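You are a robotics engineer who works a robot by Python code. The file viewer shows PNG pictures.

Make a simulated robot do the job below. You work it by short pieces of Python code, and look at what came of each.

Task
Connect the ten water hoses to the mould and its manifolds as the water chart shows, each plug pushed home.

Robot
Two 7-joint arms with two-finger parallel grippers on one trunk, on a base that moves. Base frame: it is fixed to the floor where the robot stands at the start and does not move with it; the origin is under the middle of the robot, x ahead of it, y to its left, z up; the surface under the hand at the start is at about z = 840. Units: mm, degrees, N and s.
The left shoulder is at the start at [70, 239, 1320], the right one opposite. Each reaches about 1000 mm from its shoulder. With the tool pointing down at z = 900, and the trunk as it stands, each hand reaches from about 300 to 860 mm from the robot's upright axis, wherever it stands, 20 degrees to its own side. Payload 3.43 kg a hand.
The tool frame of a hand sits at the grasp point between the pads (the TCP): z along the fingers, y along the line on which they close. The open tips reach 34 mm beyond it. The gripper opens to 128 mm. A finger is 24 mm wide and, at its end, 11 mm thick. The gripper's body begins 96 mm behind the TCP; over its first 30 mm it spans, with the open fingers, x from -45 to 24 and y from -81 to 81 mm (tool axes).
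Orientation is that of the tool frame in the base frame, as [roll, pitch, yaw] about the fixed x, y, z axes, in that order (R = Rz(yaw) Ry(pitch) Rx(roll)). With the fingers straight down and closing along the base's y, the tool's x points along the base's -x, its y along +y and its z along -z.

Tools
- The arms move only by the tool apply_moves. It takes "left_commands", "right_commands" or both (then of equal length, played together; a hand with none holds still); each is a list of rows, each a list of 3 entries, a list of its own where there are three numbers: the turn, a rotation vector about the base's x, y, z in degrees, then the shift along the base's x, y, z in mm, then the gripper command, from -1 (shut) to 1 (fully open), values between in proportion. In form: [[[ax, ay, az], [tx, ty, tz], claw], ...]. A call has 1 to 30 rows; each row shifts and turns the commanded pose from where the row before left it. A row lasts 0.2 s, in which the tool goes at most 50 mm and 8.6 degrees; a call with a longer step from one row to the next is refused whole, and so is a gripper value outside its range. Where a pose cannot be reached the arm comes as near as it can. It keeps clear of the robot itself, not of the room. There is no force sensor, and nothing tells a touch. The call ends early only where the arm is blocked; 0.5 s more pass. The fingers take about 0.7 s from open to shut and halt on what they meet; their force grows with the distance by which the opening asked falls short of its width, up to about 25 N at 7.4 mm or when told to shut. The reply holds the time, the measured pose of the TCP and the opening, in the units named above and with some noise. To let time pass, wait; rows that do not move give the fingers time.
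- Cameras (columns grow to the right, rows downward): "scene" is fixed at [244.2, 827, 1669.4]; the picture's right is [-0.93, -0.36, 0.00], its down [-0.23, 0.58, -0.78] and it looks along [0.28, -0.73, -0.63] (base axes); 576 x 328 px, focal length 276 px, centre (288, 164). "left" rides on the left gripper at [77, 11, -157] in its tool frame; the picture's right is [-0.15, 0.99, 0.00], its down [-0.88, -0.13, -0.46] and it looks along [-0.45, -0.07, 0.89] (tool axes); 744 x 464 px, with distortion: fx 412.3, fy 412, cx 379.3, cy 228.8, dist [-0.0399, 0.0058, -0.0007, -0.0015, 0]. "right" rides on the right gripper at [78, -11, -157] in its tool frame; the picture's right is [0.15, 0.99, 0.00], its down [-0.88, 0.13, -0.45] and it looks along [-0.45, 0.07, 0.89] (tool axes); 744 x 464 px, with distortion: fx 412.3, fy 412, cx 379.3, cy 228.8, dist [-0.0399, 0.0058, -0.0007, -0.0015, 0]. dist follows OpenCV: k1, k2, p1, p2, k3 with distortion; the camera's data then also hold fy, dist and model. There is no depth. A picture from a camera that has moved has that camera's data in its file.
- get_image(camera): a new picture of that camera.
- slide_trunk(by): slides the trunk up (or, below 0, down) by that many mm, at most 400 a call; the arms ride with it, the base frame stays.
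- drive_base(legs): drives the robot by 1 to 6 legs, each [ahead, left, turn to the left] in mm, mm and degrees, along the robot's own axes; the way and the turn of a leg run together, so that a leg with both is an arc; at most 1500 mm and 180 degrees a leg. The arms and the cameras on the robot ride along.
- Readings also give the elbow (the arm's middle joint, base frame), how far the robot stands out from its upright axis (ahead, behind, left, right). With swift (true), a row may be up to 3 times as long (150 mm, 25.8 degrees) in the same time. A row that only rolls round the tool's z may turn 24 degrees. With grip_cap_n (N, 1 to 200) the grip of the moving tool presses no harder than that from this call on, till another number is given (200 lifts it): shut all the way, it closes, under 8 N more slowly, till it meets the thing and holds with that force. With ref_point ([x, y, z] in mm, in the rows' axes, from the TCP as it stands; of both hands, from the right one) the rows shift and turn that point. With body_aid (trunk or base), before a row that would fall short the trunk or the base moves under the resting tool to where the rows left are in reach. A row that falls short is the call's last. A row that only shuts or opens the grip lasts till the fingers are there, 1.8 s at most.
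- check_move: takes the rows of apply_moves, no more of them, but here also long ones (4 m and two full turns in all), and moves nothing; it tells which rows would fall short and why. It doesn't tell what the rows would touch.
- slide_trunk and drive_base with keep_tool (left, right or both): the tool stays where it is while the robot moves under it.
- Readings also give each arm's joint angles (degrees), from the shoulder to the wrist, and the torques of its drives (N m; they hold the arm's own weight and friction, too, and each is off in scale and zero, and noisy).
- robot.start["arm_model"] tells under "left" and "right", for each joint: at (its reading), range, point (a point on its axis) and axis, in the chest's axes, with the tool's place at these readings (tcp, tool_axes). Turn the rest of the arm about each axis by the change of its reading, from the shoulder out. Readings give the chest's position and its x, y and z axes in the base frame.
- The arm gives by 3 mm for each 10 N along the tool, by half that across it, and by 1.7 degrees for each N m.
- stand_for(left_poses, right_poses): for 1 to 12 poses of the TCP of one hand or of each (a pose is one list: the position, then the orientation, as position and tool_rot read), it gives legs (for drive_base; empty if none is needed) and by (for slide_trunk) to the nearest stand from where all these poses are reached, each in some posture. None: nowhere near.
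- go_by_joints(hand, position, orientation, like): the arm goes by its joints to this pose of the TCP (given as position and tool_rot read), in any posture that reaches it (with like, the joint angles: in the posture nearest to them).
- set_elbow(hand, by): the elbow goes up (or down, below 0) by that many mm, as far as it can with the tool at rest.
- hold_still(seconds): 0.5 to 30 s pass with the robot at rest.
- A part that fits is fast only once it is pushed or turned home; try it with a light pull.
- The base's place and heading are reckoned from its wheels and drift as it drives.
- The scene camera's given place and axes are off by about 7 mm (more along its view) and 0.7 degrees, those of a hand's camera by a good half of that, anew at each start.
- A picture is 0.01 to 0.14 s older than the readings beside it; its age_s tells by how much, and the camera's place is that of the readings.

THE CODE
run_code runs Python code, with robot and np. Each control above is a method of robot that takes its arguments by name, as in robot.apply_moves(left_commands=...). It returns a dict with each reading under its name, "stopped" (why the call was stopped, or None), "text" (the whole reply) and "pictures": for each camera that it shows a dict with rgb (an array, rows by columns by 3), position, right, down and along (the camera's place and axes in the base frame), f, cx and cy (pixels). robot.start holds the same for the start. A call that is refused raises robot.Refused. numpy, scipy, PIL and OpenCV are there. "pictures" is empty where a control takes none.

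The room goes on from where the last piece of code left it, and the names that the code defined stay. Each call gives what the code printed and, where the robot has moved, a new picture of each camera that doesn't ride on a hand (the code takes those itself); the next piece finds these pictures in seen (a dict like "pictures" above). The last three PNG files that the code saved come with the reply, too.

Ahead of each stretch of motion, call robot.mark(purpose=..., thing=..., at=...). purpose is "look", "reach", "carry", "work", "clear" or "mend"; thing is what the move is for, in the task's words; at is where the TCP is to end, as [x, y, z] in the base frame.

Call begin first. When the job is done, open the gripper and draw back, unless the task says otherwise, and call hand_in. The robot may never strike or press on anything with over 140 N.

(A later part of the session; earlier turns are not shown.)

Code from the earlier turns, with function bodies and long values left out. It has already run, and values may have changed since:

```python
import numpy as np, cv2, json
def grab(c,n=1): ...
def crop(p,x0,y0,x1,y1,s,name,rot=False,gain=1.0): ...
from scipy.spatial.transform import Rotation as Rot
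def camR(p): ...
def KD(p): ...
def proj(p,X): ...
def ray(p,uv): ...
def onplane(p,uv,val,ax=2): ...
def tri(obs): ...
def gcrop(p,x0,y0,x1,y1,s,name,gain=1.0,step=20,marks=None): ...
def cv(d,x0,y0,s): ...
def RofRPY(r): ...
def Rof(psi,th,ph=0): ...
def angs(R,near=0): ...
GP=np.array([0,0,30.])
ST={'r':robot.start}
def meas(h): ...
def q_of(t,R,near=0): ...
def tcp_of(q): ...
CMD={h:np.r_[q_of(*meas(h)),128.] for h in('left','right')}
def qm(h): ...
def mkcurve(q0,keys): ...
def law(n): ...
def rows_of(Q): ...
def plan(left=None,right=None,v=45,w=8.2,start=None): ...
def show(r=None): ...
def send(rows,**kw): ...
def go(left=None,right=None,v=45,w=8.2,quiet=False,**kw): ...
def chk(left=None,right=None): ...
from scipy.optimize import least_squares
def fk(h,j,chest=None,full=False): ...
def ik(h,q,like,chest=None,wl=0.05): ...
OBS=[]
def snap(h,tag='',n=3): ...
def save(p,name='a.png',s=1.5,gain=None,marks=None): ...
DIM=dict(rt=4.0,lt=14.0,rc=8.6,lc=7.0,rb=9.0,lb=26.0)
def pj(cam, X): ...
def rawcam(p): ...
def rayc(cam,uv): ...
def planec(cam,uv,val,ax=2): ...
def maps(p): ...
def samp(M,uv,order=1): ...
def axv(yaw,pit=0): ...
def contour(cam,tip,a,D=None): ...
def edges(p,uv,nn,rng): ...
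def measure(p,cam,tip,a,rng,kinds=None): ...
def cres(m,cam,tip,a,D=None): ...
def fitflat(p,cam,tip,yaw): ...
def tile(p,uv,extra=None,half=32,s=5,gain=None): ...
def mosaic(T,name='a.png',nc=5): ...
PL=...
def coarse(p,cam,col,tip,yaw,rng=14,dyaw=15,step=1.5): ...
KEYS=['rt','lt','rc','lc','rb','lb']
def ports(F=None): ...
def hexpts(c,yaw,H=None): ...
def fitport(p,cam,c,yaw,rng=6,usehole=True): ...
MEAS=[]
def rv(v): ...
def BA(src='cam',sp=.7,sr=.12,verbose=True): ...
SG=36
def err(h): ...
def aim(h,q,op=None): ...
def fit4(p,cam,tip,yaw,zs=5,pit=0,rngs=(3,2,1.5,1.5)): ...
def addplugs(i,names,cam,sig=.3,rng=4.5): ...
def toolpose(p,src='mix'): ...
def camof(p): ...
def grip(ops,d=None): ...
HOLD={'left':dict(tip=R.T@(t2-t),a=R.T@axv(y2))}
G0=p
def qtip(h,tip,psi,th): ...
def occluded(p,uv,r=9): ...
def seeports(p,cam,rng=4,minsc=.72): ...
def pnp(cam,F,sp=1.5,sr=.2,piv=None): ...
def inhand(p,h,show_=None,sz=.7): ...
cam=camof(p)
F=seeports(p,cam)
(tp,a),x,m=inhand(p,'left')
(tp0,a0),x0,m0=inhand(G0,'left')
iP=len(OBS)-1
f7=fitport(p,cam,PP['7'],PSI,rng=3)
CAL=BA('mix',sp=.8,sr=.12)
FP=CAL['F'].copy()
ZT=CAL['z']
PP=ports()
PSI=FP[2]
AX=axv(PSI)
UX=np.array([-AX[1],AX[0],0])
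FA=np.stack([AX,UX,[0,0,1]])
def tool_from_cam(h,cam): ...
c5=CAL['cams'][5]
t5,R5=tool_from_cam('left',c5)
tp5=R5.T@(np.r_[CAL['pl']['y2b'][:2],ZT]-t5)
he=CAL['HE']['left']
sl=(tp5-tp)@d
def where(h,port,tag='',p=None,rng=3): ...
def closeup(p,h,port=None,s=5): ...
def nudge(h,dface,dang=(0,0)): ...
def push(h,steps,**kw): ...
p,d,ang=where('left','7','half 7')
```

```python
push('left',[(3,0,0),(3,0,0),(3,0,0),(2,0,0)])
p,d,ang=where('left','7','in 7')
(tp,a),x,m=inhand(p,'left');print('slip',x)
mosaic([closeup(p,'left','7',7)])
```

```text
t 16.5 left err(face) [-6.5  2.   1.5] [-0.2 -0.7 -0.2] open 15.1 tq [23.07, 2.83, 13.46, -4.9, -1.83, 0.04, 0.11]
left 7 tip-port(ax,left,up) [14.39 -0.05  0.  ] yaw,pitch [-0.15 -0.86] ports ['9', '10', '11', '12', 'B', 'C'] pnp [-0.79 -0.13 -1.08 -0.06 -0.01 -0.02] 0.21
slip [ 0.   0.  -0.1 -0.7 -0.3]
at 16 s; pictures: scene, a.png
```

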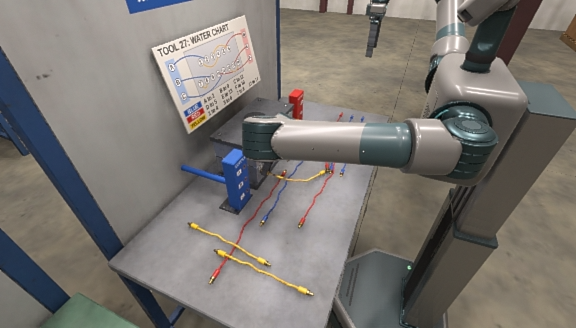

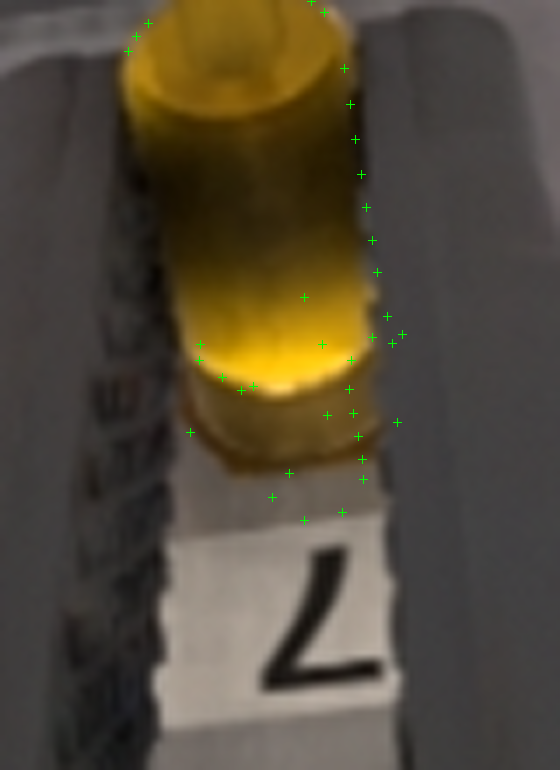

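```python
def jac(h,j):
    T,R,pts=fk(h,j,full=True);G=T+R@GP;J=[]
    for i in range(7):
        jj=np.array(j,float);jj[i]+=.01;T2,R2=fk(h,jj);J.append((T2+R2@GP-G)/np.radians(.01)/1000)
    return np.array(J)
print(jac('left',ST['r']['left_joint angles'])@FA.T*1000)
push('left',[(1.5,0,0),(1.5,0,0)])
p,d,ang=where('left','7','home 7')
(tp,a),x,m=inhand(p,'left');print('slip',x)
T=[closeup(p,'left','7',6)]
mosaic(T)
```

```text
[[ 402.5   16.7  578.5]
 [ 175.5  584.1    1. ]
 [ 140.  -380.3  369.4]
 [-424.1 -214.   -26.3]
 [-223.8   -1.8  -80.6]
 [  -1.2  266.    -2.4]
 [  -0.     0.1   -0. ]]
t 17.0 left err(face) [-9.9  0.7  1.9] [-0.1 -1.  -0.3] open 15.1 tq [23.77, 3.29, 14.02, -6.16, -2.51, 0.13, -0.01]
left 7 tip-port(ax,left,up) [15.03 -0.08 -0.01] yaw,pitch [-0.12 -1.02] ports ['9', '10', '11', '12', 'B', 'C'] pnp [ 0.01 -0.11 -1.08 -0.02 -0.04 -0.05] 0.21
slip [-0.  -0.1 -0.1  0.4  1.1]
at 17 s; pictures: scene, a.png
```

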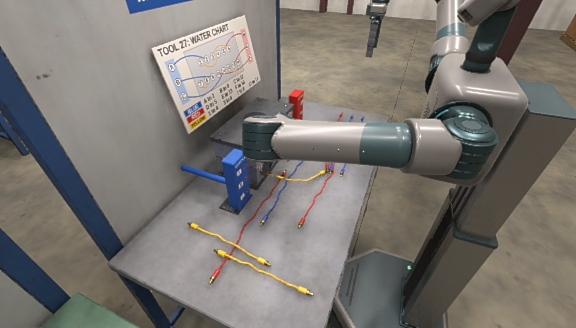

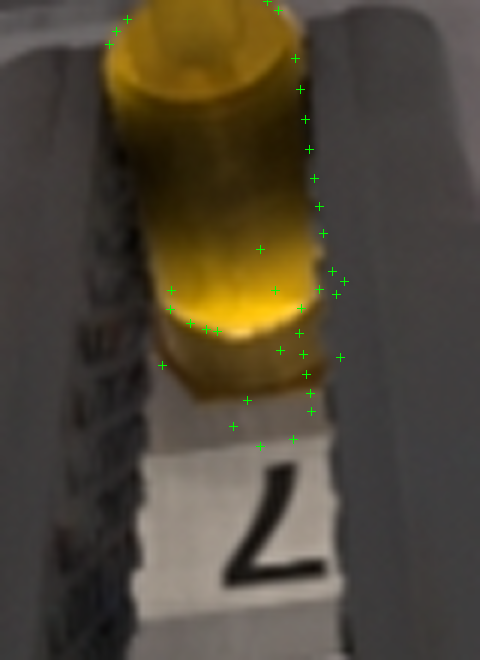

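```python
push('left',[(2,0,0),(2,0,0)])
p,d,ang=where('left','7','home 7 b')
T=[closeup(p,'left','7',5)]
push('left',[(-5,0,0),(-6,0,0),(-5,0,0),(-3,0,0)])
p,d,ang=where('left','7','pull 7')
(tp,a),x,m=inhand(p,'left');print('slip',x)
T.append(closeup(p,'left','7',5))
mosaic(T)
```

```text
t 17.7 left err(face) [-13.7   0.8   2. ] [-0.2 -1.3 -0.1] open 15.1 tq [26.21, 4.3, 14.79, -8.9, -3.82, -0.38, -0.02]
left 7 tip-port(ax,left,up) [15.04 -0.09 -0.09] yaw,pitch [-0.13 -1.41] ports ['9', '10', '11', '12', 'B', 'C'] pnp [ 0.15  0.12 -1.33 -0.16 -0.07 -0.06] 0.19
t 19.0 left err(face) [3.3 1.3 1.8] [-0.2  0.4 -0.2] open 15.1 tq [17.97, 2.12, 10.78, 1.75, 1.29, 0.48, 0.0]
left 7 tip-port(ax,left,up) [12.71 -0.03  0.02] yaw,pitch [-0.2   0.41] ports ['9', '10', '11', '12', 'B', 'C'] pnp [ 0.49 -0.32 -1.81 -0.06 -0.07 -0.03] 0.18
slip [-0.2  0.2  0.  -2.9  0.8]
at 19 s; pictures: scene, a.png
```

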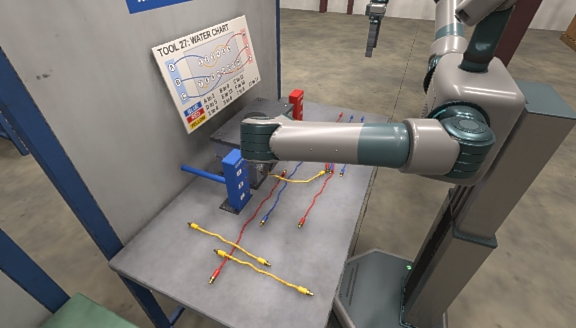

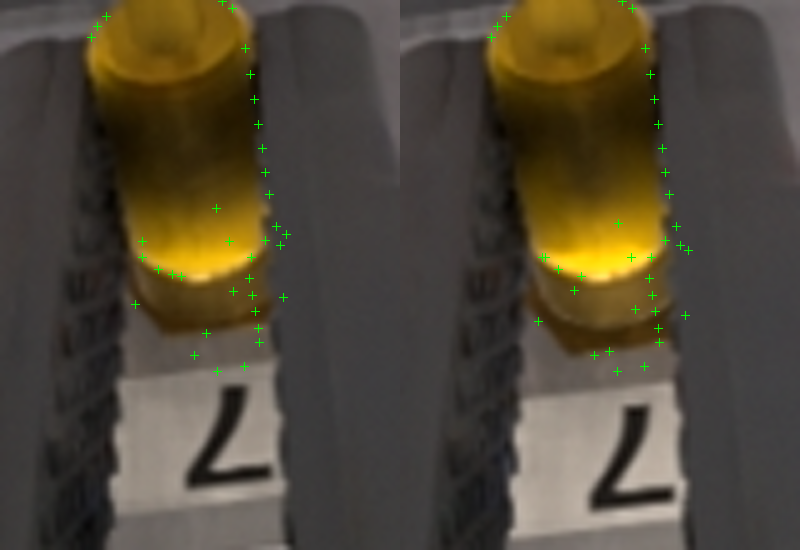

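```python
print([(i,o['tag']) for i,o in enumerate(OBS)])
# refit plug sizes with calibrated cameras
items=[(4,'b1b'),(5,'b1b'),(4,'y2b'),(5,'y2b'),(7,'r1a'),(7,'y1b'),(5,'y4a'),(2,'y3a')]
for it in range(2):
    ms=[];xs=[]
    for i,k in items:
        c=CAL['cams'][i];tip,yaw,m,e=fitflat(OBS[i],c,np.r_[CAL['pl'][k][:2],ZT],CAL['pl'][k][2]);ms.append(m);xs.append(np.r_[tip[:2],yaw])
    def f(x):
        D=dict(zip(KEYS,x[:6]))
        return np.concatenate([cres(ms[n],CAL['cams'][i],np.r_[x[6+3*n:8+3*n],ZT],axv(x[8+3*n]),D) for n,(i,k) in enumerate(items)])
    s=least_squares(f,np.r_[[DIM[k] for k in KEYS],np.ravel(xs)],loss='cauchy',f_scale=.4);print(s.x[:6].round(2).tolist(),np.median(np.abs(s.fun)))
T=[gcrop(OBS[i],362,205,406,260,10,None,gain=1.9) for i in(10,12,13)]
mosaic(T)
```

```text
[(0, 'start'), (1, 'start'), (2, 'way1'), (3, 'hover y2L'), (4, 'hover y2L b'), (5, 'y2L at plug'), (6, 'y2L gripped'), (7, 'pre 7'), (8, 'near 7'), (9, 'half 7'), (10, 'in 7'), (11, 'home 7'), (12, 'home 7 b'), (13, 'pull 7')]
[3.9, 15.14, 7.69, 7.78, 7.67, 25.3] 0.17682868264451318
[3.9, 15.14, 7.69, 7.78, 7.67, 25.3] 0.17682868264451318
at 19 s; pictures: a.png
```

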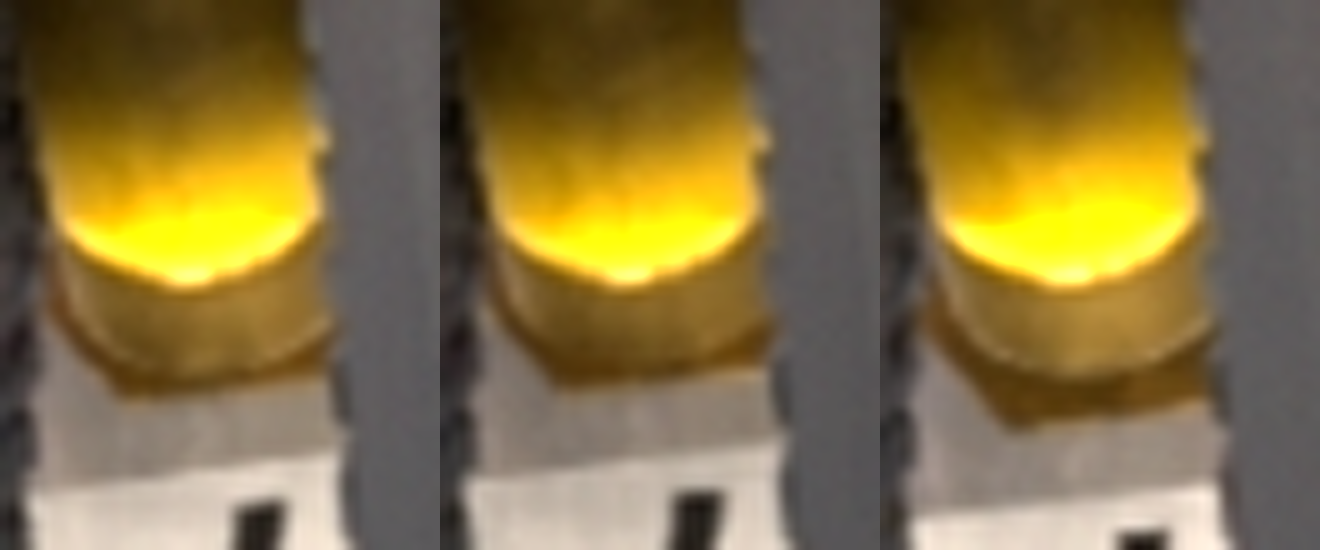

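```python
DIM.update(rt=3.9,lt=15.1,rc=7.69,lc=7.75,rb=7.65,lb=25.3)
push('left',[(5,0,0),(6,0,0),(5,0,0),(4,0,0),(3,0,0)])
p,d,ang=where('left','7','home 7 c')
(tp,a),x,m=inhand(p,'left');print('slip',x)
push('left',[(-6,0,0),(-6,0,0),(-4,0,0),(-2.5,0,0)])
p,d,ang=where('left','7','pull 7 b')
if d[0]>14.5:
    push('left',[(-2,0,0),(-2.5,0,0)])
    p,d,ang=where('left','7','pull 7 c')
T=[gcrop(o,362,205,406,260,8,None,gain=1.9) for o in OBS[14:]]
mosaic(T)
```

```text
t 20.4 left err(face) [-17.    1.6   0.5] [-0. -2.  0.] open 15.2 tq [26.85, 5.08, 14.99, -10.9, -4.82, -1.08, -0.06]
left 7 tip-port(ax,left,up) [15.65 -0.07 -0.88] yaw,pitch [-0.01 -2.1 ] ports ['8', '9', '10', '11', 'B', 'C'] pnp [ 0.52 -0.07 -0.83 -0.14 -0.06 -0.1 ] 0.18
slip [-2.2  0.4 -1.7  0.6  1.6]
t 21.4 left err(face) [2.2 0.1 0.2] [-0.1  0.1  0.1] open 15.1 tq [19.15, 1.58, 11.19, -0.85, 0.35, 0.35, 0.02]
left 7 tip-port(ax,left,up) [15.56 -0.11 -0.67] yaw,pitch [-0.04 -0.06] ports ['9', '10', '11', 'B', 'C'] pnp [ 0.06  0.34 -1.24 -0.08 -0.03 -0.02] 0.21
t 22.2 left err(face) [ 2.7  1.4 -0.6] [-0.1  0.4  0. ] open 15.1 tq [18.29, 0.02, 11.08, 0.85, 1.2, 0.6, -0.06]
left 7 tip-port(ax,left,up) [12.02 -0.04 -0.78] yaw,pitch [-0.15  0.21] ports ['9', '10', '11', '12', 'B', 'C'] pnp [-0.47 -0.62 -0.85 -0.12 -0.03 -0.08] 0.21
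at 22 s; pictures: scene, a.png
```

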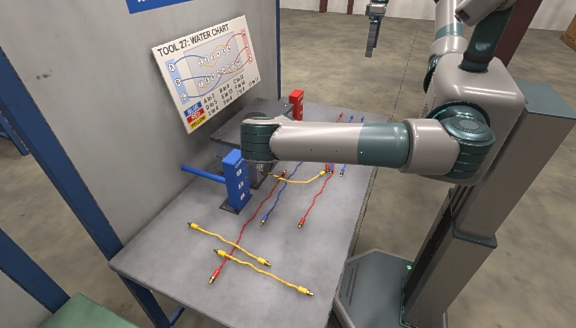

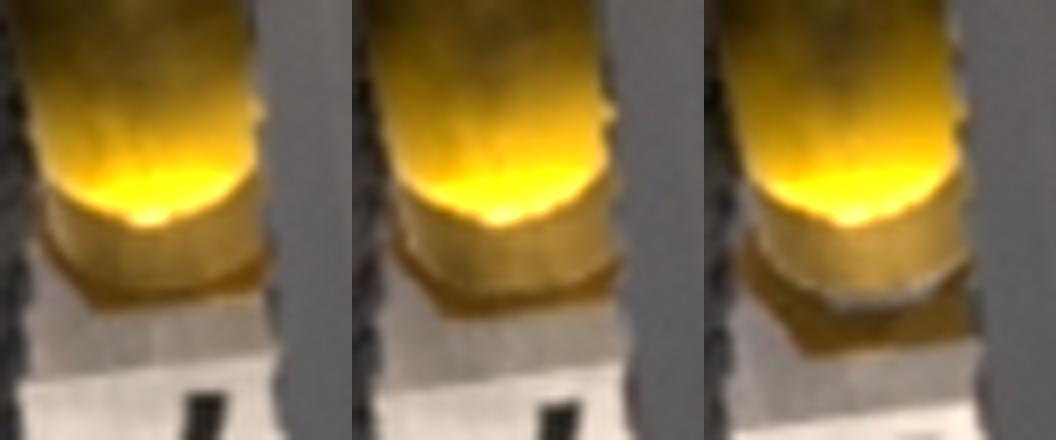

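```python
robot.mark(purpose='work',thing='press yellow plug home again in port 7',at=tcp_of(qtip('left',PP['7']+15*AX,PSI,20.3))[0].tolist())
push('left',[(-6,0,0),(-6,0,0)])
p=snap('left','clear 7');(tp,a),x,m=inhand(p,'left');print('slip',x);HOLD['left']=dict(tip=tp,a=a)
p,d,ang=where('left','7',p=p);T=[closeup(p,'left','7',4)]
assert abs(d[1])<1.6 and abs(d[2])<1.6
push('left',[(3,-d[1]*.7,-d[2]*.7),(5,0,0),(6,0,0),(6,0,0),(6,0,0),(4,0,0)])
p,d,ang=where('left','7','home 7 d');T.append(closeup(p,'left','7',4))
push('left',[(-6,0,0),(-6,0,0)])
p,d,ang=where('left','7','pull 7 d');T.append(closeup(p,'left','7',4))
mosaic(T)
```

```text
t 23.0 left err(face) [-1.9  1.8  0.9] [-0.2  0.1  0.1] open 15.1 tq [19.98, 1.84, 11.85, -1.94, -0.16, 0.19, -0.04]
slip [-0.6  0.1  0.  -1.8 -0.3]
left 7 tip-port(ax,left,up) [-5.    0.86  1.65] yaw,pitch [0.17 1.74] ports ['9', '10', '11', '12', 'B', 'C'] pnp [ 0.18  0.19 -0.52 -0.06 -0.04 -0.05] 0.17
Traceback (most recent call last):
  File "code30", line 6, in <module>
    assert abs(d[1])<1.6 and abs(d[2])<1.6
           ^^^^^^^^^^^^^^^^^^^^^^^^^^^^^^^
AssertionError
at 23 s; pictures: scene
```

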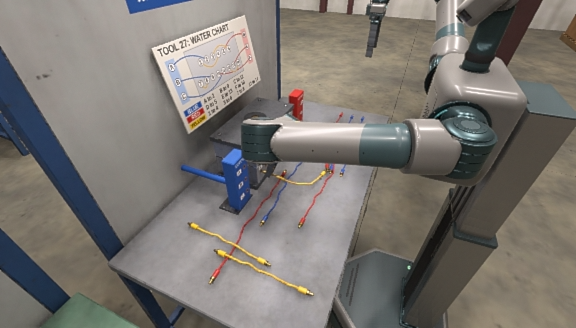

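```python
push('left',[(2,-.6,-1.3),(4,0,0),(6,0,0),(6,0,0),(6,0,0),(4,0,0),(2,0,0)])
p,d,ang=where('left','7','home 7 d');T.append(closeup(p,'left','7',4))
push('left',[(-6,0,0),(-6,0,0)])
p,d,ang=where('left','7','pull 7 d');T.append(closeup(p,'left','7',4))
mosaic(T)
```

```text
t 24.7 left err(face) [-12.3   1.5   1.4] [-0.2 -1.1  0.1] open 15.1 tq [24.14, 2.35, 14.11, -7.64, -3.13, -1.06, -0.17]
left 7 tip-port(ax,left,up) [15.11  0.19  0.18] yaw,pitch [0.28 0.5 ] ports ['8', '9', '10', '11', 'B', 'C'] pnp [ 0.06 -0.8  -0.46 -0.    0.02  0.01] 0.24
t 25.4 left err(face) [0.8 1.5 1.1] [0.  0.  0.2] open 15.1 tq [19.35, 1.18, 10.24, 0.04, 0.28, -0.16, 0.08]
left 7 tip-port(ax,left,up) [14.9   0.15  0.41] yaw,pitch [0.37 1.72] ports ['9', '10', '11', 'B', 'C'] pnp [-0.23 -0.25 -1.03 -0.14 -0.03 -0.05] 0.2
at 25 s; pictures: scene, a.png
```

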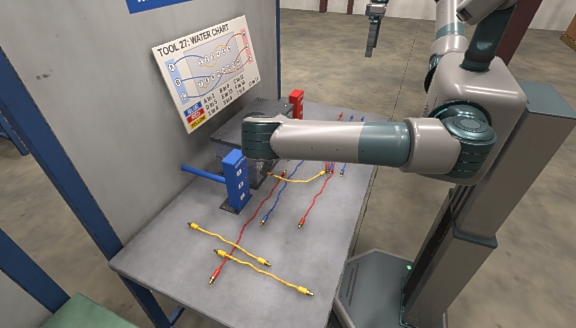

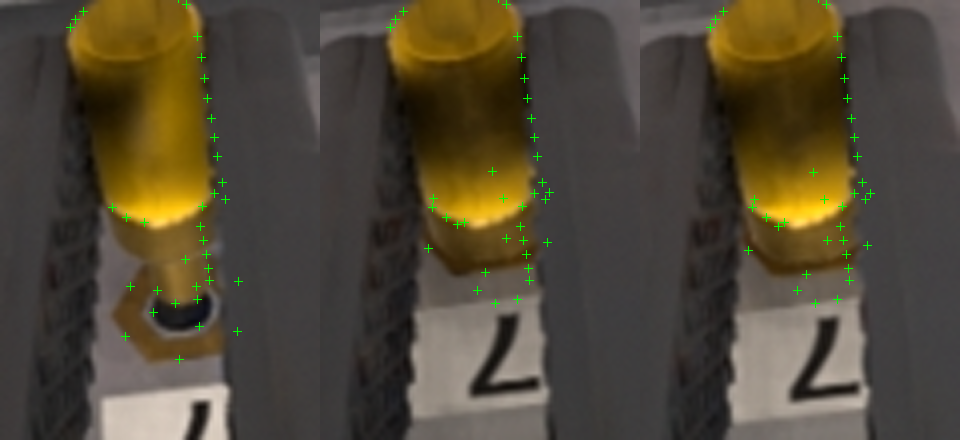

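```python
def release(h,op=32):
    rows=[[[0,0,0],[0,0,0],op/64-1]];CMD[h][6]=op;return send({h:rows})
robot.mark(purpose='clear',thing='yellow plug in port 7',at=[560,200,1030])
release('left')
q=CMD['left']
go(left=[(q[0]-14,q[1],q[2]+40),(q[0]-55,q[1]+40,q[2]+75,15)])
pl=snap('left','after 7');pr=snap('right','look y2a')
save(pl,'a.png');gcrop(pr,400,80,700,330,4,'b.png',gain=1.6)
```

```text
t 27.4 stopped None
  left G [593.6  78.3 989.7  14.9  20.2   0.1] err [-2.7  1.2  2.  -0.1 -0.2  0.1] open 32.2 j [96, 22, -111, 114, -112, 77, -68] elb [476, 374, 1356]
  right G [ 350.2 -388.1 1319.6   -0.    -0.1    0.1] err [ 0.4  0.5 -1.1 -0.  -0.1 -0. ] open 127.9 j [-3, 116, 36, 126, -50, 98, -132] elb [108, -617, 1524]
at 27 s; pictures: scene, a.png, b.png
```

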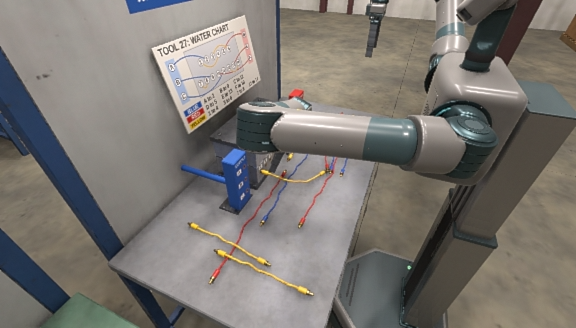

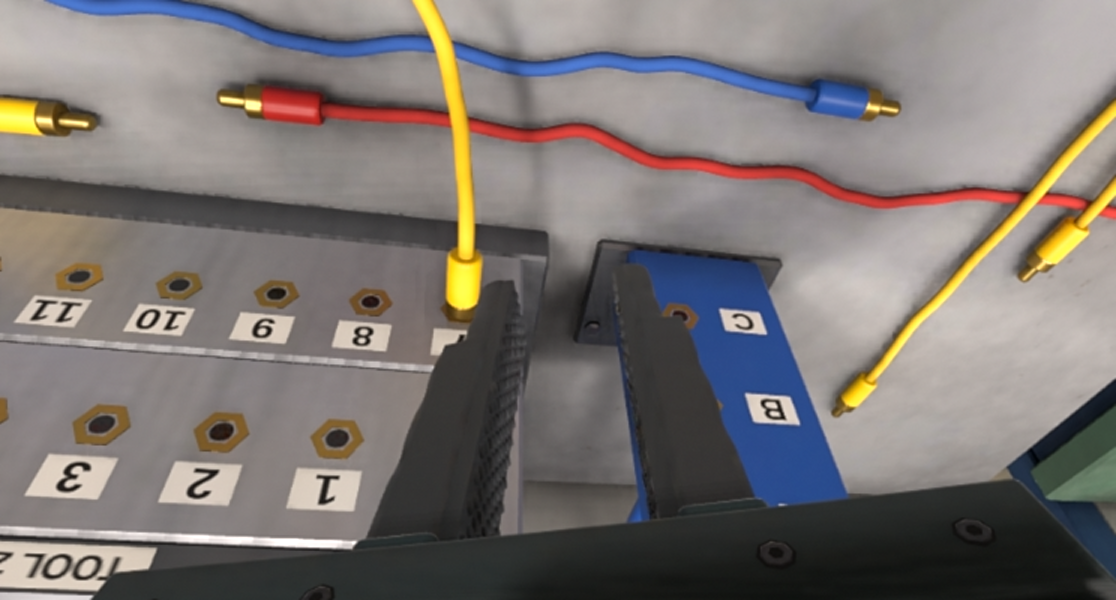

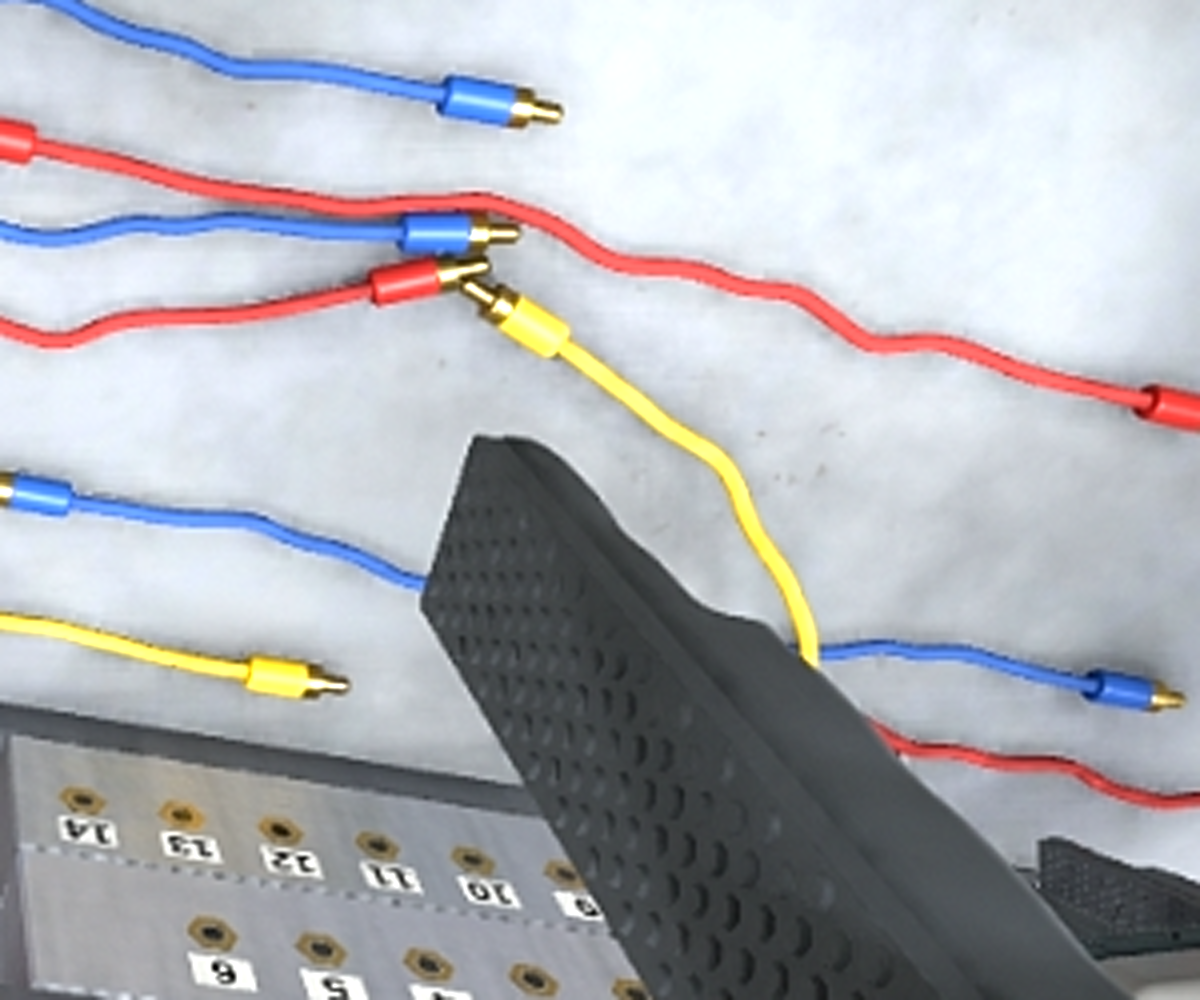

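```python
iA=len(OBS)-2
cam=camof(pl);F=seeports(pl,cam);print({k:np.round(F[k]['c']-PP[k],1).tolist() for k in F})
for k in F: MEAS.append((iA,'port',k,F[k]['uv'],.25))
addplugs(iA,['r1a','b1b','y3b'],cam)
for i in (8,):
    for k,f in OBS[i]['F'].items(): MEAS.append((i,'port',k,f['uv'],.25))
CAL=BA('mix',sp=.8,sr=.12)
def setcal():
    global FP,ZT,PP,PSI,AX,UX,FA
    FP=CAL['F'].copy(); ZT=CAL['z']; PP=ports(); PSI=FP[2];AX=axv(PSI);UX=np.array([-AX[1],AX[0],0]);FA=np.stack([AX,UX,[0,0,1]])
setcal()
cam=camof(pr)
def frompix(cam,tipuv,rearuv):
    A=planec(cam,np.array([tipuv,rearuv],float),ZT);d=A[0]-A[1];return A[0],np.degrees(np.arctan2(d[1],d[0]))
for k,(a,b) in dict(y2a=((463,283),(563,343)),r2b=((490,268),(372,289)),b2b=((520,233),(402,235))).items():
    tip,yaw=frompix(cam,np.array(a)/4+[400,80],np.array(b)/4+[400,80]);tip,yaw,m,e=fitflat(pr,cam,tip,yaw);print(k,tip,yaw,e);globals()['N_'+k]=(tip,yaw)
# plates: corners seen in picture 2 and the last left picture
c2=CAL['cams'][2];cA=CAL['cams'][iA]
def tric(obs):
    A=np.zeros((3,3));b=np.zeros(3)
    for c,uv in obs:
        d=rayc(c,uv)[0];M=np.eye(3)-np.outer(d,d);A+=M;b+=M@c[0]
    return np.linalg.solve(A,b)
def fc(X): return FA@(np.array(X)-[FP[0],FP[1],0])
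print('base plate foot corner',fc(planec(c2,np.array([391,194])/1.5,ZT-7.6)[0]),fc(planec(cA,np.array([548,232])/1.5,ZT-7.6)[0]))
print('base plate top corner',fc(tric([(c2,np.array([386,212])/1.5),(cA,np.array([546,255])/1.5)])))
print('top plate top corner',fc(tric([(c2,np.array([332,443])/1.5),(CAL['cams'][0],np.array([932,463])/2)])))
tip,yaw=N_y2a;g=tip-SG*axv(yaw);print(g)
j0=np.array(ST['r']['right_joint angles'])
qh=np.r_[g[0],g[1]-40,1080,-75,15,0]
j1,e,el=ik('right',qh,[100,20,-105,115,-90,95,-10]);print(j1,e,el)
for s in np.linspace(0,1,9):
    T_,R_,pts=fk('right',j0+s*(j1-j0),full=True);print(T_,R_[:,2].round(2).tolist(),pts[3])
```

```text
{'1': [0.0, 0.4, 0.4], '2': [0.0, 0.5, 0.5], '3': [0.0, 0.6, 0.5], '8': [0.0, 0.3, 0.5], '9': [0.0, 0.4, 0.5], '10': [0.0, 0.4, 0.4], '11': [0.0, 0.5, 0.5]}
r1a [604.4 -84.4 843.4] -92.4 1.99 0.21
b1b [573.6 254.  846.4] 87.8 1.98 0.11
y3b [847.2 349.5 834.3] -10.3 1.94 0.19
mix cost 36.1 n 368 
 HE [ 5.62  1.12 -2.29  0.16  0.13 -0.42 -5.56 -1.39  6.71  0.21  0.13 -0.  ] 
 sd [0.54 0.41 0.93 0.1  0.1  0.1  0.8  0.64 1.33 0.17 0.14 0.14] 
 z [846.45] [1.06] 
 F [ 663.45 -116.28   -2.34   43.98  993.34  913.33  269.83    0.02 -270.3     0.32 1023.03   59.95] 
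 sd [0.71 0.55 0.13 0.08 0.98 1.04 0.56 0.71 0.54 0.54 1.05 0.29] ft [33.66 11.36  0.64]
[[ 0.   -0.25  0.16  0.19  0.05  0.02 -0.06]
 [ 1.    0.18  0.43 -0.    0.03  0.03 -0.  ]
 [ 2.   -0.07 -0.56  0.13 -0.03 -0.04  0.06]
 [ 4.   -0.11  0.37 -0.36 -0.02 -0.07  0.01]
 [ 5.    0.25 -0.05 -0.15  0.01  0.02  0.01]
 [ 7.    0.1   0.03  1.08  0.    0.04  0.  ]
 [ 8.    0.13 -0.22 -0.43 -0.    0.02  0.01]
 [20.   -0.23 -0.16 -0.28  0.   -0.08 -0.02]]
[]
y2a [ 429.9 -150.3  846.4] -111.76627501119542 0.18565267191726112
r2b [ 419.  -141.9  846.4] 113.38413163031807 0.24401264294799893
b2b [ 403.2 -133.6  846.4] 103.84338657367095 0.3842580321643752
base plate foot corner [  1.9 199.3 838.8] [  2.4 200.1 838.8]
base plate top corner [ 11.5 200.  849.2]
top plate top corner [   1.7  198.9 1057.4]
[ 443.2 -116.8  846.4]
[ 102.9   29.3 -102.   131.   -86.4   93.4   -4.9] 0.012747150184564763 [ 450.8 -421.2 1401.7]
[ 345.9 -387.2 1352.5] [0.0, -0.0, -1.0] [ 107.2 -617.4 1522. ]
[ 343.4 -424.1 1303.2] [0.01, 0.14, -0.99] [  79.2 -650.9 1444.6]
[ 353.3 -423.4 1245. ] [0.0, 0.27, -0.96] [  87.5 -666.7 1362.7]
[ 374.8 -387.  1192.8] [-0.04, 0.37, -0.93] [ 130.5 -663.8 1292.6]
[ 398.9 -325.3 1156.1] [-0.1, 0.4, -0.91] [ 199.3 -642.6 1248.1]
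[ 415.9 -254.5 1134.7] [-0.15, 0.35, -0.92] [ 280.5 -604.6 1238.2]
[ 423.3 -192.5 1121.9] [-0.16, 0.21, -0.96] [ 358.4 -552.8 1264.5]
[ 427.8 -154.6 1112.3] [-0.09, -0.0, -1.0] [ 418.6 -490.4 1322.3]
[ 441.2 -149.3 1109. ] [0.07, -0.25, -0.97] [ 450.8 -421.2 1401.7]
at 27 s; pictures: none, as the robot has not moved
```

```python
robot.mark(purpose='reach',thing='blue hose for C to 11, left plug',at=[565,300,990])
go(left=[(565,310,965,88,20,0,40)])
pl=snap('left','wait b1b')
def gojoints(h,q,like):
    t,R=tcp_of(np.array(q,float));j,e,el=ik(h,q,like);print('aim',j,e)
    r=robot.go_by_joints(hand=h,position=t.tolist(),orientation=Rot.from_matrix(R).as_euler('xyz',degrees=True).tolist(),like=j.tolist())
    ST['r']=r;CMD[h][:6]=q;show();return r
tip,yaw=N_y2a;g=tip-SG*axv(yaw)
qh=np.r_[g-22*axv(yaw)+[0,0,70],yaw,20,0]
j1,e,el=ik('right',qh,[88,10,-108,105,-100,95,25]);print(j1,e,el)
print([np.round(fk('right',j0+s*(j1-j0))[0]).tolist() for s in np.linspace(0,1,7)])
robot.mark(purpose='reach',thing='yellow hose for 7 to 8, free plug',at=tcp_of(np.r_[g,yaw,20,0])[0].tolist())
r=gojoints('right',qh,j1)
pr=snap('right','hover y2a');save(pr)
```

```text
t 30.1 stopped None
  left G [561.3 312.6 964.6  87.7  19.6   0. ] err [-3.7  2.6 -0.4 -0.3 -0.4  0. ] open 40.0 j [93, 42, -112, 110, -103, 89, -23] elb [406, 504, 1333]
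  right G [ 351.2 -387.9 1322.4   -0.    -0.1    0.1] err [ 1.4  0.7  1.7 -0.  -0.1 -0. ] open 127.9 j [-3, 115, 36, 127, -50, 98, -131] elb [108, -618, 1526]
[  83.2   17.2 -107.6  110.1  -94.2   91.9   26.4] 0.005611112708074493 [ 485.8 -335.  1265.9]
[[347.0, -386.0, 1357.0], [362.0, -439.0, 1269.0], [391.0, -414.0, 1161.0], [424.0, -321.0, 1072.0], [439.0, -202.0, 1014.0], [437.0, -113.0, 973.0], [455.0, -87.0, 945.0]]
aim [  83.2   17.2 -107.6  110.1  -94.2   91.9   26.4] 1.0839178794950576e-06
t 36.2 stopped None
  left G [562.4 313.  964.8  87.7  19.7   0.2] err [-2.6  3.  -0.2 -0.3 -0.3  0.2] open 40.0 j [93, 42, -112, 110, -103, 89, -22] elb [404, 508, 1333]
  right G [ 451.3  -97.1  916.4 -112.    20.2   -0.2] err [-0.1 -0.7 -0.  -0.2  0.2 -0.2] open 127.9 j [82, 18, -106, 111, -95, 93, 27] elb [487, -338, 1260]
at 36 s; pictures: scene, a.png
```

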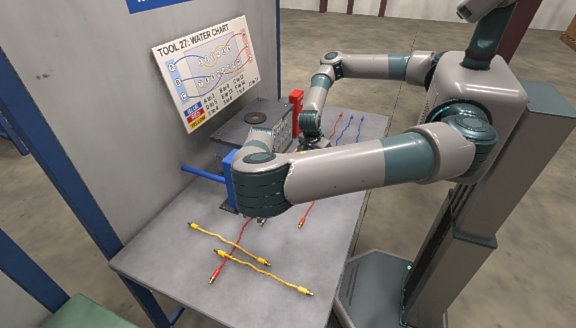

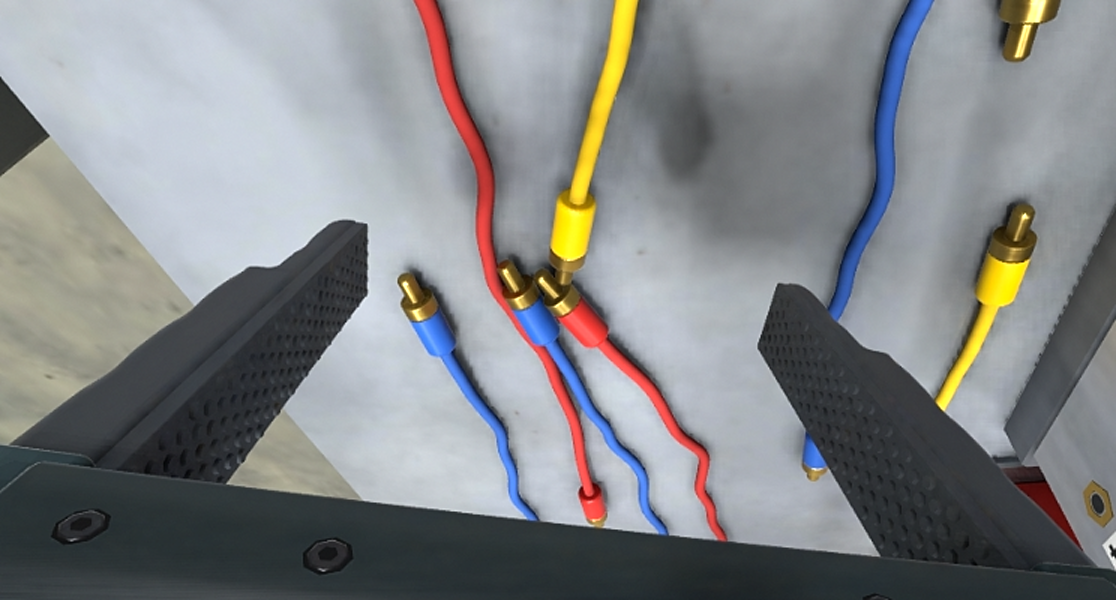

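```python
iR=len(OBS)-1;cam=camof(pr)
addplugs(iR,['b3b','y1b','r3a'],cam,rng=6)
F=seeports(pr,cam,rng=7);print({k:np.round(F[k]['c']-PP[k],1).tolist() for k in F})
for k in F: MEAS.append((iR,'port',k,F[k]['uv'],.35))
for k,uv in {(1,-1):(368,224),(-1,-1):(367,291),(1,1):(779,284),(-1,1):(758,346)}.items(): MEAS.append((iR,'ft',k,(np.array(uv)+.5)/1.5-.5,1.5))
tip,yaw,sc=coarse(pr,cam,'y',*N_y2a,rng=8,dyaw=10);tip,yaw,m,e=fit4(pr,cam,tip,yaw,zs=2);print(tip,yaw,sc,e)
PL['y2a2']=(tip[0],tip[1],yaw);a=axv(yaw);MEAS.append((iR,'plug','y2a2',pj(cam,[tip-10*a,tip-38*a]),.3))
i21=iA+1;c=camof(OBS[i21]);a=axv(N_y2a[1]);MEAS.append((i21,'plug','y2a2',pj(c,[N_y2a[0]-10*a,N_y2a[0]-38*a]),.4))
CAL=BA('mix',sp=.8,sr=.12);setcal();print(CAL['pl']['y2a2'])
def pose_err(h,p):
    t,R=toolpose(p);return q_of(t,R,near=CMD[h][3])-p['cmd'][:6]
print(pose_err('right',pr))
```

```text
b3b [ 358.6 -129.5  848.5] 89.0 1.91 0.2
y1b [ 620.1 -144.3  849.8] 89.1 2.0 0.24
{}
[ 427.7 -153.3  845.5] -112.21074240556992 1.6780974 0.24989390121149543
mix cost 39.9 n 404 
 HE [ 5.7   1.19 -2.7   0.16  0.12 -0.42 -5.87 -1.48  6.94  0.25  0.13 -0.06] 
 sd [0.52 0.39 0.82 0.09 0.09 0.09 0.62 0.52 1.   0.13 0.11 0.11] 
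 z [847.15] [0.94] 
 F [ 663.03 -116.23   -2.36   43.95  993.87  913.92  269.63    0.03 -270.11    0.33 1023.53   59.9 ] 
 sd [0.55 0.48 0.12 0.07 0.88 0.93 0.55 0.71 0.51 0.54 0.95 0.29] ft [33.72 11.29  0.72]
[[ 0.   -0.32  0.12 -0.    0.05  0.03 -0.06]
 [ 1.    0.06  0.59  0.37  0.08  0.01 -0.04]
 [ 2.   -0.03 -0.5   0.15 -0.03 -0.04  0.06]
 [ 4.   -0.29  0.51 -0.22 -0.01 -0.07  0.01]
 [ 5.    0.07  0.07  0.04  0.01  0.03  0.02]
 [ 7.    0.08 -0.07  1.19 -0.    0.04  0.  ]
 [ 8.    0.1  -0.34 -0.32 -0.01  0.02  0.  ]
 [20.   -0.25 -0.19 -0.2   0.   -0.08 -0.02]
 [21.   -0.04 -0.14 -0.07 -0.04  0.01 -0.  ]
 [23.    0.65 -0.03 -0.78  0.01 -0.01  0.02]]
[]
[ 428.9 -151.5 -112.1]
[-1.   0.4  0.9 -0.1  0.1 -0.2]
at 36 s; pictures: none, as the robot has not moved
```

```python
SG=35.5
def down_keys(h,p,tip,yaw,op,th=20,off=0,dz=1.2):
    a=axv(yaw);g=np.array([tip[0],tip[1],ZT])-SG*a+[0,0,dz]+off*np.array([-a[1],a[0],0])
    yaw=yaw+360*np.round((CMD[h][3]-yaw)/360)
    e=pose_err(h,p);e[2]=np.clip(e[2],-1.5,1.5)
    q=np.r_[g,yaw,th,0]-e*[1,1,1,.7,.7,.7]
    return [(q[0]-4*a[0],q[1]-4*a[1],q[2]+20,q[3],q[4],q[5],op),tuple(q)+(op,)]
def atplug(h,tip,yaw,tag):
    p=snap(h,tag);cam=camof(p);t,R=toolpose(p)
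    tp,yw,m,e=fitflat(p,cam,np.r_[tip[:2],ZT],yaw)
    t4,y4,m4,e4=fit4(p,cam,tp,yw,zs=50)
    a=axv(yw);G=t+R@GP;d=G-tp
    print(h,'plug',tp,round(yw,1),'e',round(e,2),'free z',round(t4[2]-ZT,1),'| G: s',round(-d@a,1),'side',round(d@[-a[1],a[0],0],1),'dz',round(d[2],1),'dyaw',round(angs(R,yw)[0]-yw,1))
    HOLD[h]=dict(tip=R.T@(tp-t),a=R.T@a)
    return p,tp,yw
tip=np.r_[CAL['pl']['y2a2'][:2],ZT];yaw=CAL['pl']['y2a2'][2]
CMD['right'][6]=70
go(right=down_keys('right',pr,tip,yaw,30),v=22)
p,tp,yw=atplug('right',tip,yaw,'at y2a');print(HOLD['right'])
he=CAL['HE']['right'];gcrop(p,300,130,460,280,4,'a.png',marks=pj(he,contour(he,HOLD['right']['tip'],HOLD['right']['a'])[0]),gain=1.5)
```

```text
t 37.7 stopped None
  left G [562.4 312.9 964.9  87.7  19.7   0.2] err [-2.6  2.9 -0.1 -0.3 -0.3  0.2] open 40.0 j [93, 42, -112, 110, -103, 89, -22] elb [404, 508, 1333]
  right G [ 443.6 -118.7  848.4 -111.8   19.8    0.2] err [ 0.4  0.3  1.   0.2 -0.1  0. ] open 30.4 j [76, 19, -110, 109, -103, 90, 26] elb [470, -352, 1219]
right plug [ 428.8 -151.4  847.2] -112.3 e 0.47 free z -1.6 | G: s 36.0 side 0.5 dz 0.8 dyaw 0.4
{'tip': array([-33.6,  -0.8,  43. ]), 'a': array([-0.9, -0. ,  0.3])}
at 38 s; pictures: scene, a.png
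```

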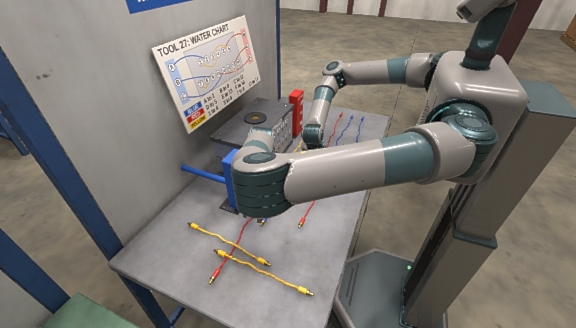

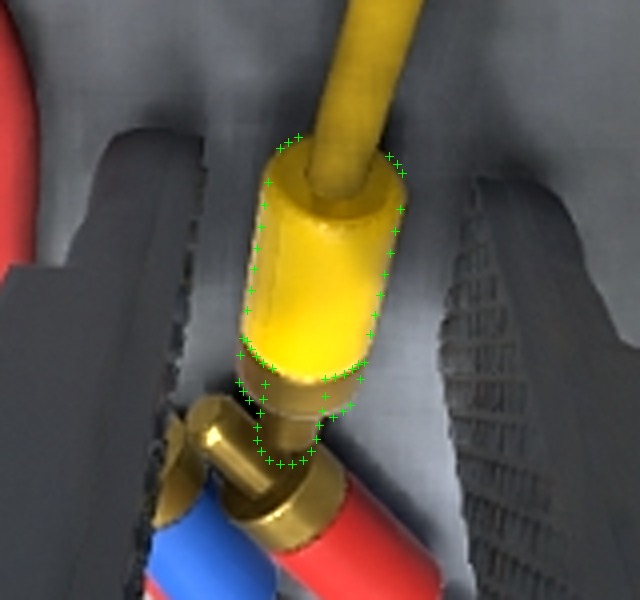

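```python
def close(hs,d=None):
    rows={h:([[[0,0,0],list(map(float,d[h])),float(CMD[h][6]/64-1)]] if d else [])+[[[0,0,0],[0,0,0],-1.0]] for h in hs}
    for h in hs:
        CMD[h][6]=0
        if d: CMD[h][:3]+=d[h]
    r=send(rows);print('closed',[r[h+'_opening'] for h in hs])
    for h in hs:
        assert 13<r[h+'_opening']<17.5
        a=HOLD[h]['a'].copy();a[1]=0;a/=np.linalg.norm(a);tp=HOLD[h]['tip'].copy();tp[1]=0;HOLD[h]=dict(tip=tp,a=a)
def inhand(p,h,sz=.5,sp=2.,rngs=(3.5,2.5,1.5,1.5)):
    cam=CAL['HE'][h];t0=HOLD[h]['tip'];a0=HOLD[h]['a'];y=np.array([0,1.,0]);up=np.cross(y,a0);up/=np.linalg.norm(up)
    def mk(x):
        R=rv(y*x[3]+up*x[4]);a=R@a0;return t0-SG*a0+x[0]*a0+x[1]*y+x[2]*up+SG*a,a
    x=np.zeros(5)
    for rng in rngs:
        m=measure(p,cam,*mk(x),rng)
        # leave out the side that the near finger hides
        Pm=contour(cam,*mk(x))[0];sg=np.sign(cam[0][1])
        m['ok']&=~((sg*Pm[:,1]>5.5)&np.isin(m['k'],(0,1,4,6)))
        m['ok']&=~((m['k']==2)&(np.linalg.norm(Pm-mk(x)[0],axis=1)>9))
        s=least_squares(lambda x:np.r_[cres(m,cam,*mk(x)),.3*x[0]/1.5,.3*x[1]/1,.9*x[2]/sz,.3*x[3]/sp,.3*x[4]/.7],x,loss='cauchy',f_scale=.4);x=s.x
    m['e']=np.median(np.abs(s.fun[:-5]))
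    return mk(x),x,m
def closeup(p,h,port=None,s=4):
    he=CAL['HE'][h];P,_,k=contour(he,HOLD[h]['tip'],HOLD[h]['a']);mk=pj(he,P);c=np.round(mk.mean(0)).astype(int)
    im=gcrop(p,c[0]-36,c[1]-48,c[0]+36,c[1]+62,s,None,gain=1.4 if h=='left' else 2.0)
    pts=[(q,(0,255,0)) for q in mk[np.isin(k,(3,4,5,6))]]
    if port: pts+=[(q,(255,0,255)) for q in pj(p.get('cam',camof(p)),hexpts(PP[port],PSI)[0][:24:2])]
    for q,cl in pts: cv2.circle(im,(int(round(((q[0]-c[0]+36+.5)*s-.5)*16)),int(round(((q[1]-c[1]+48+.5)*s-.5)*16))),14,cl,-1,cv2.LINE_AA,4)
    return im
def preq(h,port,so=16,e=None):
    a=HOLD[h]['a'];th=np.degrees(np.arctan2(a[2],-a[0]))
    q=qtip(h,PP[port]-so*AX,PSI,th)
    if e is not None: q[:3]-=e
    return q
def survey(h,port,tag=''):
    p=snap(h,tag or 'pre '+port);(tp,a),x,m=inhand(p,h)
    with np.printoptions(precision=2): print('inhand',x,'e',round(m['e'],2),'n',m['ok'].sum(),tp)
    HOLD[h]=dict(tip=tp,a=a)
    return where(h,port,p=p,rng=4)
close(['right'])
q=preq('right','8');print(q)
robot.mark(purpose='carry',thing='yellow hose plug to port 8',at=tcp_of(q)[0].tolist())
go(right=[(451,-104,875,-110),(525,-85,915,-58),(590,-14,915,-8),tuple(q)])
p,d,ang=survey('right','8')
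save(p,'b.png');mosaic([closeup(p,'right','8',5)])
```

```text
closed [15.0]
[615.6  -4.3 914.7  -2.4  19.9   0. ]
t 42.6 stopped None
  left G [562.3 313.  964.9  87.7  19.7   0.2] err [-2.7  3.  -0.1 -0.3 -0.3  0.2] open 40.0 j [93, 42, -112, 110, -103, 89, -22] elb [404, 508, 1333]
  right G [615.8  -5.1 916.1  -2.4  20.2   0.1] err [ 0.2 -0.8  1.4 -0.   0.3  0.1] open 15.0 j [91, 13, -116, 103, -118, 67, -76] elb [493, -305, 1317]
inhand [ 0.35  0.4  -0.1   4.68  1.25] e 0.32 n 36 [-32.85  -0.37  45.68]
right 8 tip-port(ax,left,up) [-16.5   -1.7   -3.12] yaw,pitch [-1.4  -4.37] ports ['9', '10', '11', '12', 'C'] pnp [-1.08 -0.31 -1.33 -0.01  0.   -0.02] 0.07
at 43 s; pictures: scene, b.png, a.png
```

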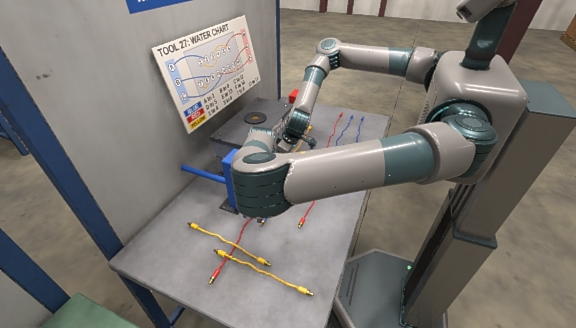

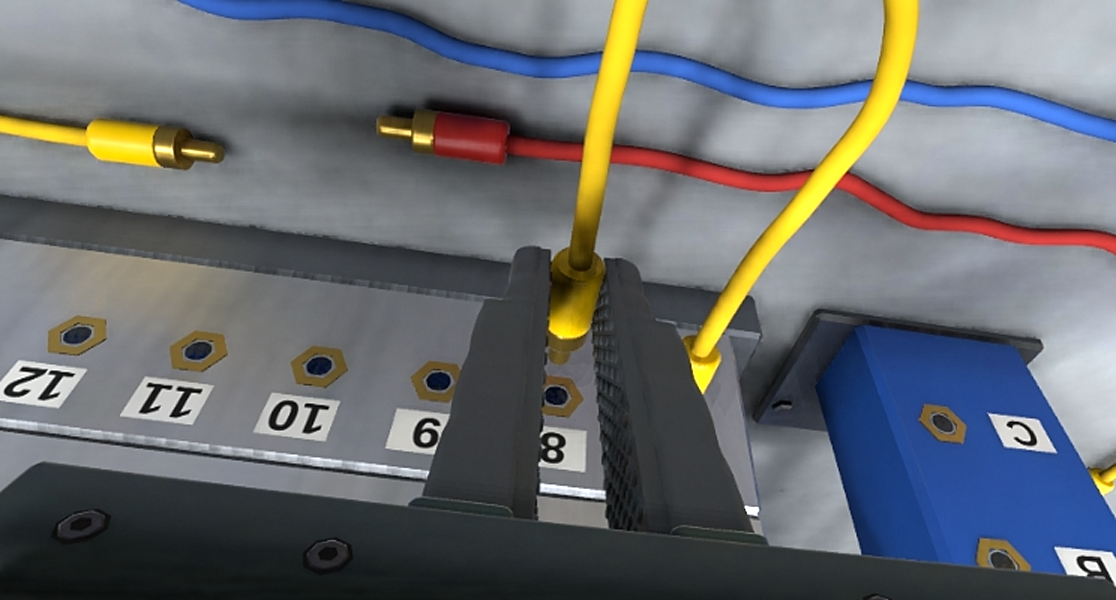

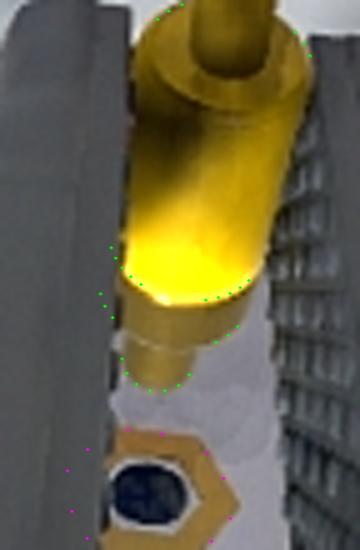

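```python
pa=OBS[-2];iP=len(OBS)-1
for k,f in p['F'].items(): MEAS.append((iP,'port',k,f['uv'],.25))
addplugs(iP,['r1a','y1b'],p['cam'])
with np.printoptions(precision=2):
    for pp in(pa,p):
        for sz in(.5,3):
            (tp,a),x,m=inhand(pp,'right',sz=sz,sp=10);print(pp['tag'],sz,x,m['e'],tp)
    c=camof(pa)
    for pit in(0,-2,-4,-6):
        t4,y4,m4,e4=fit4(pa,c,np.r_[428.8,-151.4,ZT],-112,zs=50,pit=pit);print(pit,t4,y4,e4)
    c=CAL['cams'][iR]
    for pit in(0,-2,-4,-6):
        t4,y4,m4,e4=fit4(OBS[iR],c,np.r_[428.8,-151.4,ZT],-112,zs=50,pit=pit);print(pit,t4,y4,e4)
CAL=BA('mix',sp=.8,sr=.12);setcal()
```

```text
r1a [601.8 -82.8 848. ] -91.7 1.97 0.3
y1b [ 620.8 -144.9  847.9] 89.3 2.0 0.28
at y2a 0.5 [ 0.03 -0.84 -0.05  0.66 -1.43] 0.19923721139721043 [-32.73  -0.32  46.03]
at y2a 3 [-2.4  -1.23 -2.22  1.43 -1.76] 0.22565916017864945 [-31.22  -0.46  43.47]
pre 8 0.5 [-0.05  0.01 -0.09  0.12  0.06] 0.30786696306515704 [-32.81  -0.39  45.64]
pre 8 3 [-2.29 -0.37 -2.26  1.15 -0.23] 0.15963798809064844 [-31.4   -0.55  43.32]
0 [ 428.4  -153.    845.57] -111.72466001366317 0.31135951787063687
-2 [ 428.71 -151.7   845.85] -111.83470587176546 0.3592163601926069
-4 [ 429.37 -150.42  846.23] -111.4539015416792 0.37180090067957433
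-6 [ 429.93 -148.84  846.86] -111.30211442035909 0.2799229518285766
0 [ 428.24 -153.47  844.44] -112.1773486886243 0.2445945174758914
-2 [ 428.66 -152.66  844.48] -111.92384680207394 0.2045740479193952
-4 [ 429.07 -151.77  844.58] -111.72319675536983 0.1768080648985808
-6 [ 429.61 -150.48  845.22] -111.51987933957665 0.10315542823163582
mix cost 43.9 n 428 
 HE [ 5.66  1.12 -2.95  0.16  0.14 -0.43 -5.61 -1.56  7.01  0.19  0.15 -0.07] 
 sd [0.51 0.39 0.82 0.09 0.09 0.08 0.57 0.44 0.9  0.12 0.09 0.1 ] 
 z [847.61] [0.91] 
 F [ 663.12 -116.07   -2.32   43.92  994.3   914.4   269.62    0.36 -270.03    0.3  1023.87   59.93] 
 sd [0.53 0.44 0.11 0.07 0.85 0.9  0.53 0.65 0.49 0.52 0.92 0.27] ft [33.69 11.27  0.74]
[[ 0.   -0.26  0.09 -0.01  0.05  0.04 -0.05]
 [ 1.    0.13  0.68  0.37  0.07  0.02 -0.04]
 [ 2.    0.05 -0.5   0.24 -0.03 -0.04  0.06]
 [ 4.   -0.3   0.58 -0.12 -0.01 -0.08  0.01]
 [ 5.    0.06  0.13  0.16  0.01  0.03  0.02]
 [ 7.    0.19 -0.05  1.32  0.01  0.03  0.01]
 [ 8.    0.26 -0.32 -0.19 -0.    0.02  0.  ]
 [20.   -0.16 -0.14 -0.06 -0.   -0.07 -0.02]
 [21.   -0.04 -0.11 -0.06 -0.03  0.01 -0.  ]
 [23.    0.81 -0.04 -0.49  0.01 -0.02  0.04]
 [25.   -0.72 -0.26 -1.   -0.01  0.   -0.02]]
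[]
at 43 s; pictures: none, as the robot has not moved
```

```python
(tp,a),x,m=inhand(p,'right',sz=3,sp=10);HOLD['right']=dict(tip=tp,a=a)
p,d,ang=where('right','8',p=p)
go(right=[nudge('right',[-4-d[0],-d[1],-d[2]],-ang*[.5,1])],v=8,w=3,quiet=True)
p,d,ang=where('right','8','near 8')
mosaic([closeup(p,'right','8',5)])
```

```text
right 8 tip-port(ax,left,up) [-18.48  -1.88  -1.54] yaw,pitch [-1.2  -5.46] ports ['8', '9', '10', '11', '12', 'C'] pnp [-0.78 -0.24 -1.   -0.02  0.   -0.03] 0.07
right 8 tip-port(ax,left,up) [-4.35  0.51 -0.43] yaw,pitch [-0.32 -0.17] ports ['9', '10', '11', '12', 'B', 'C'] pnp [-0.26 -0.27 -0.62  0.03  0.05 -0.08] 0.1
at 44 s; pictures: scene, a.png
```

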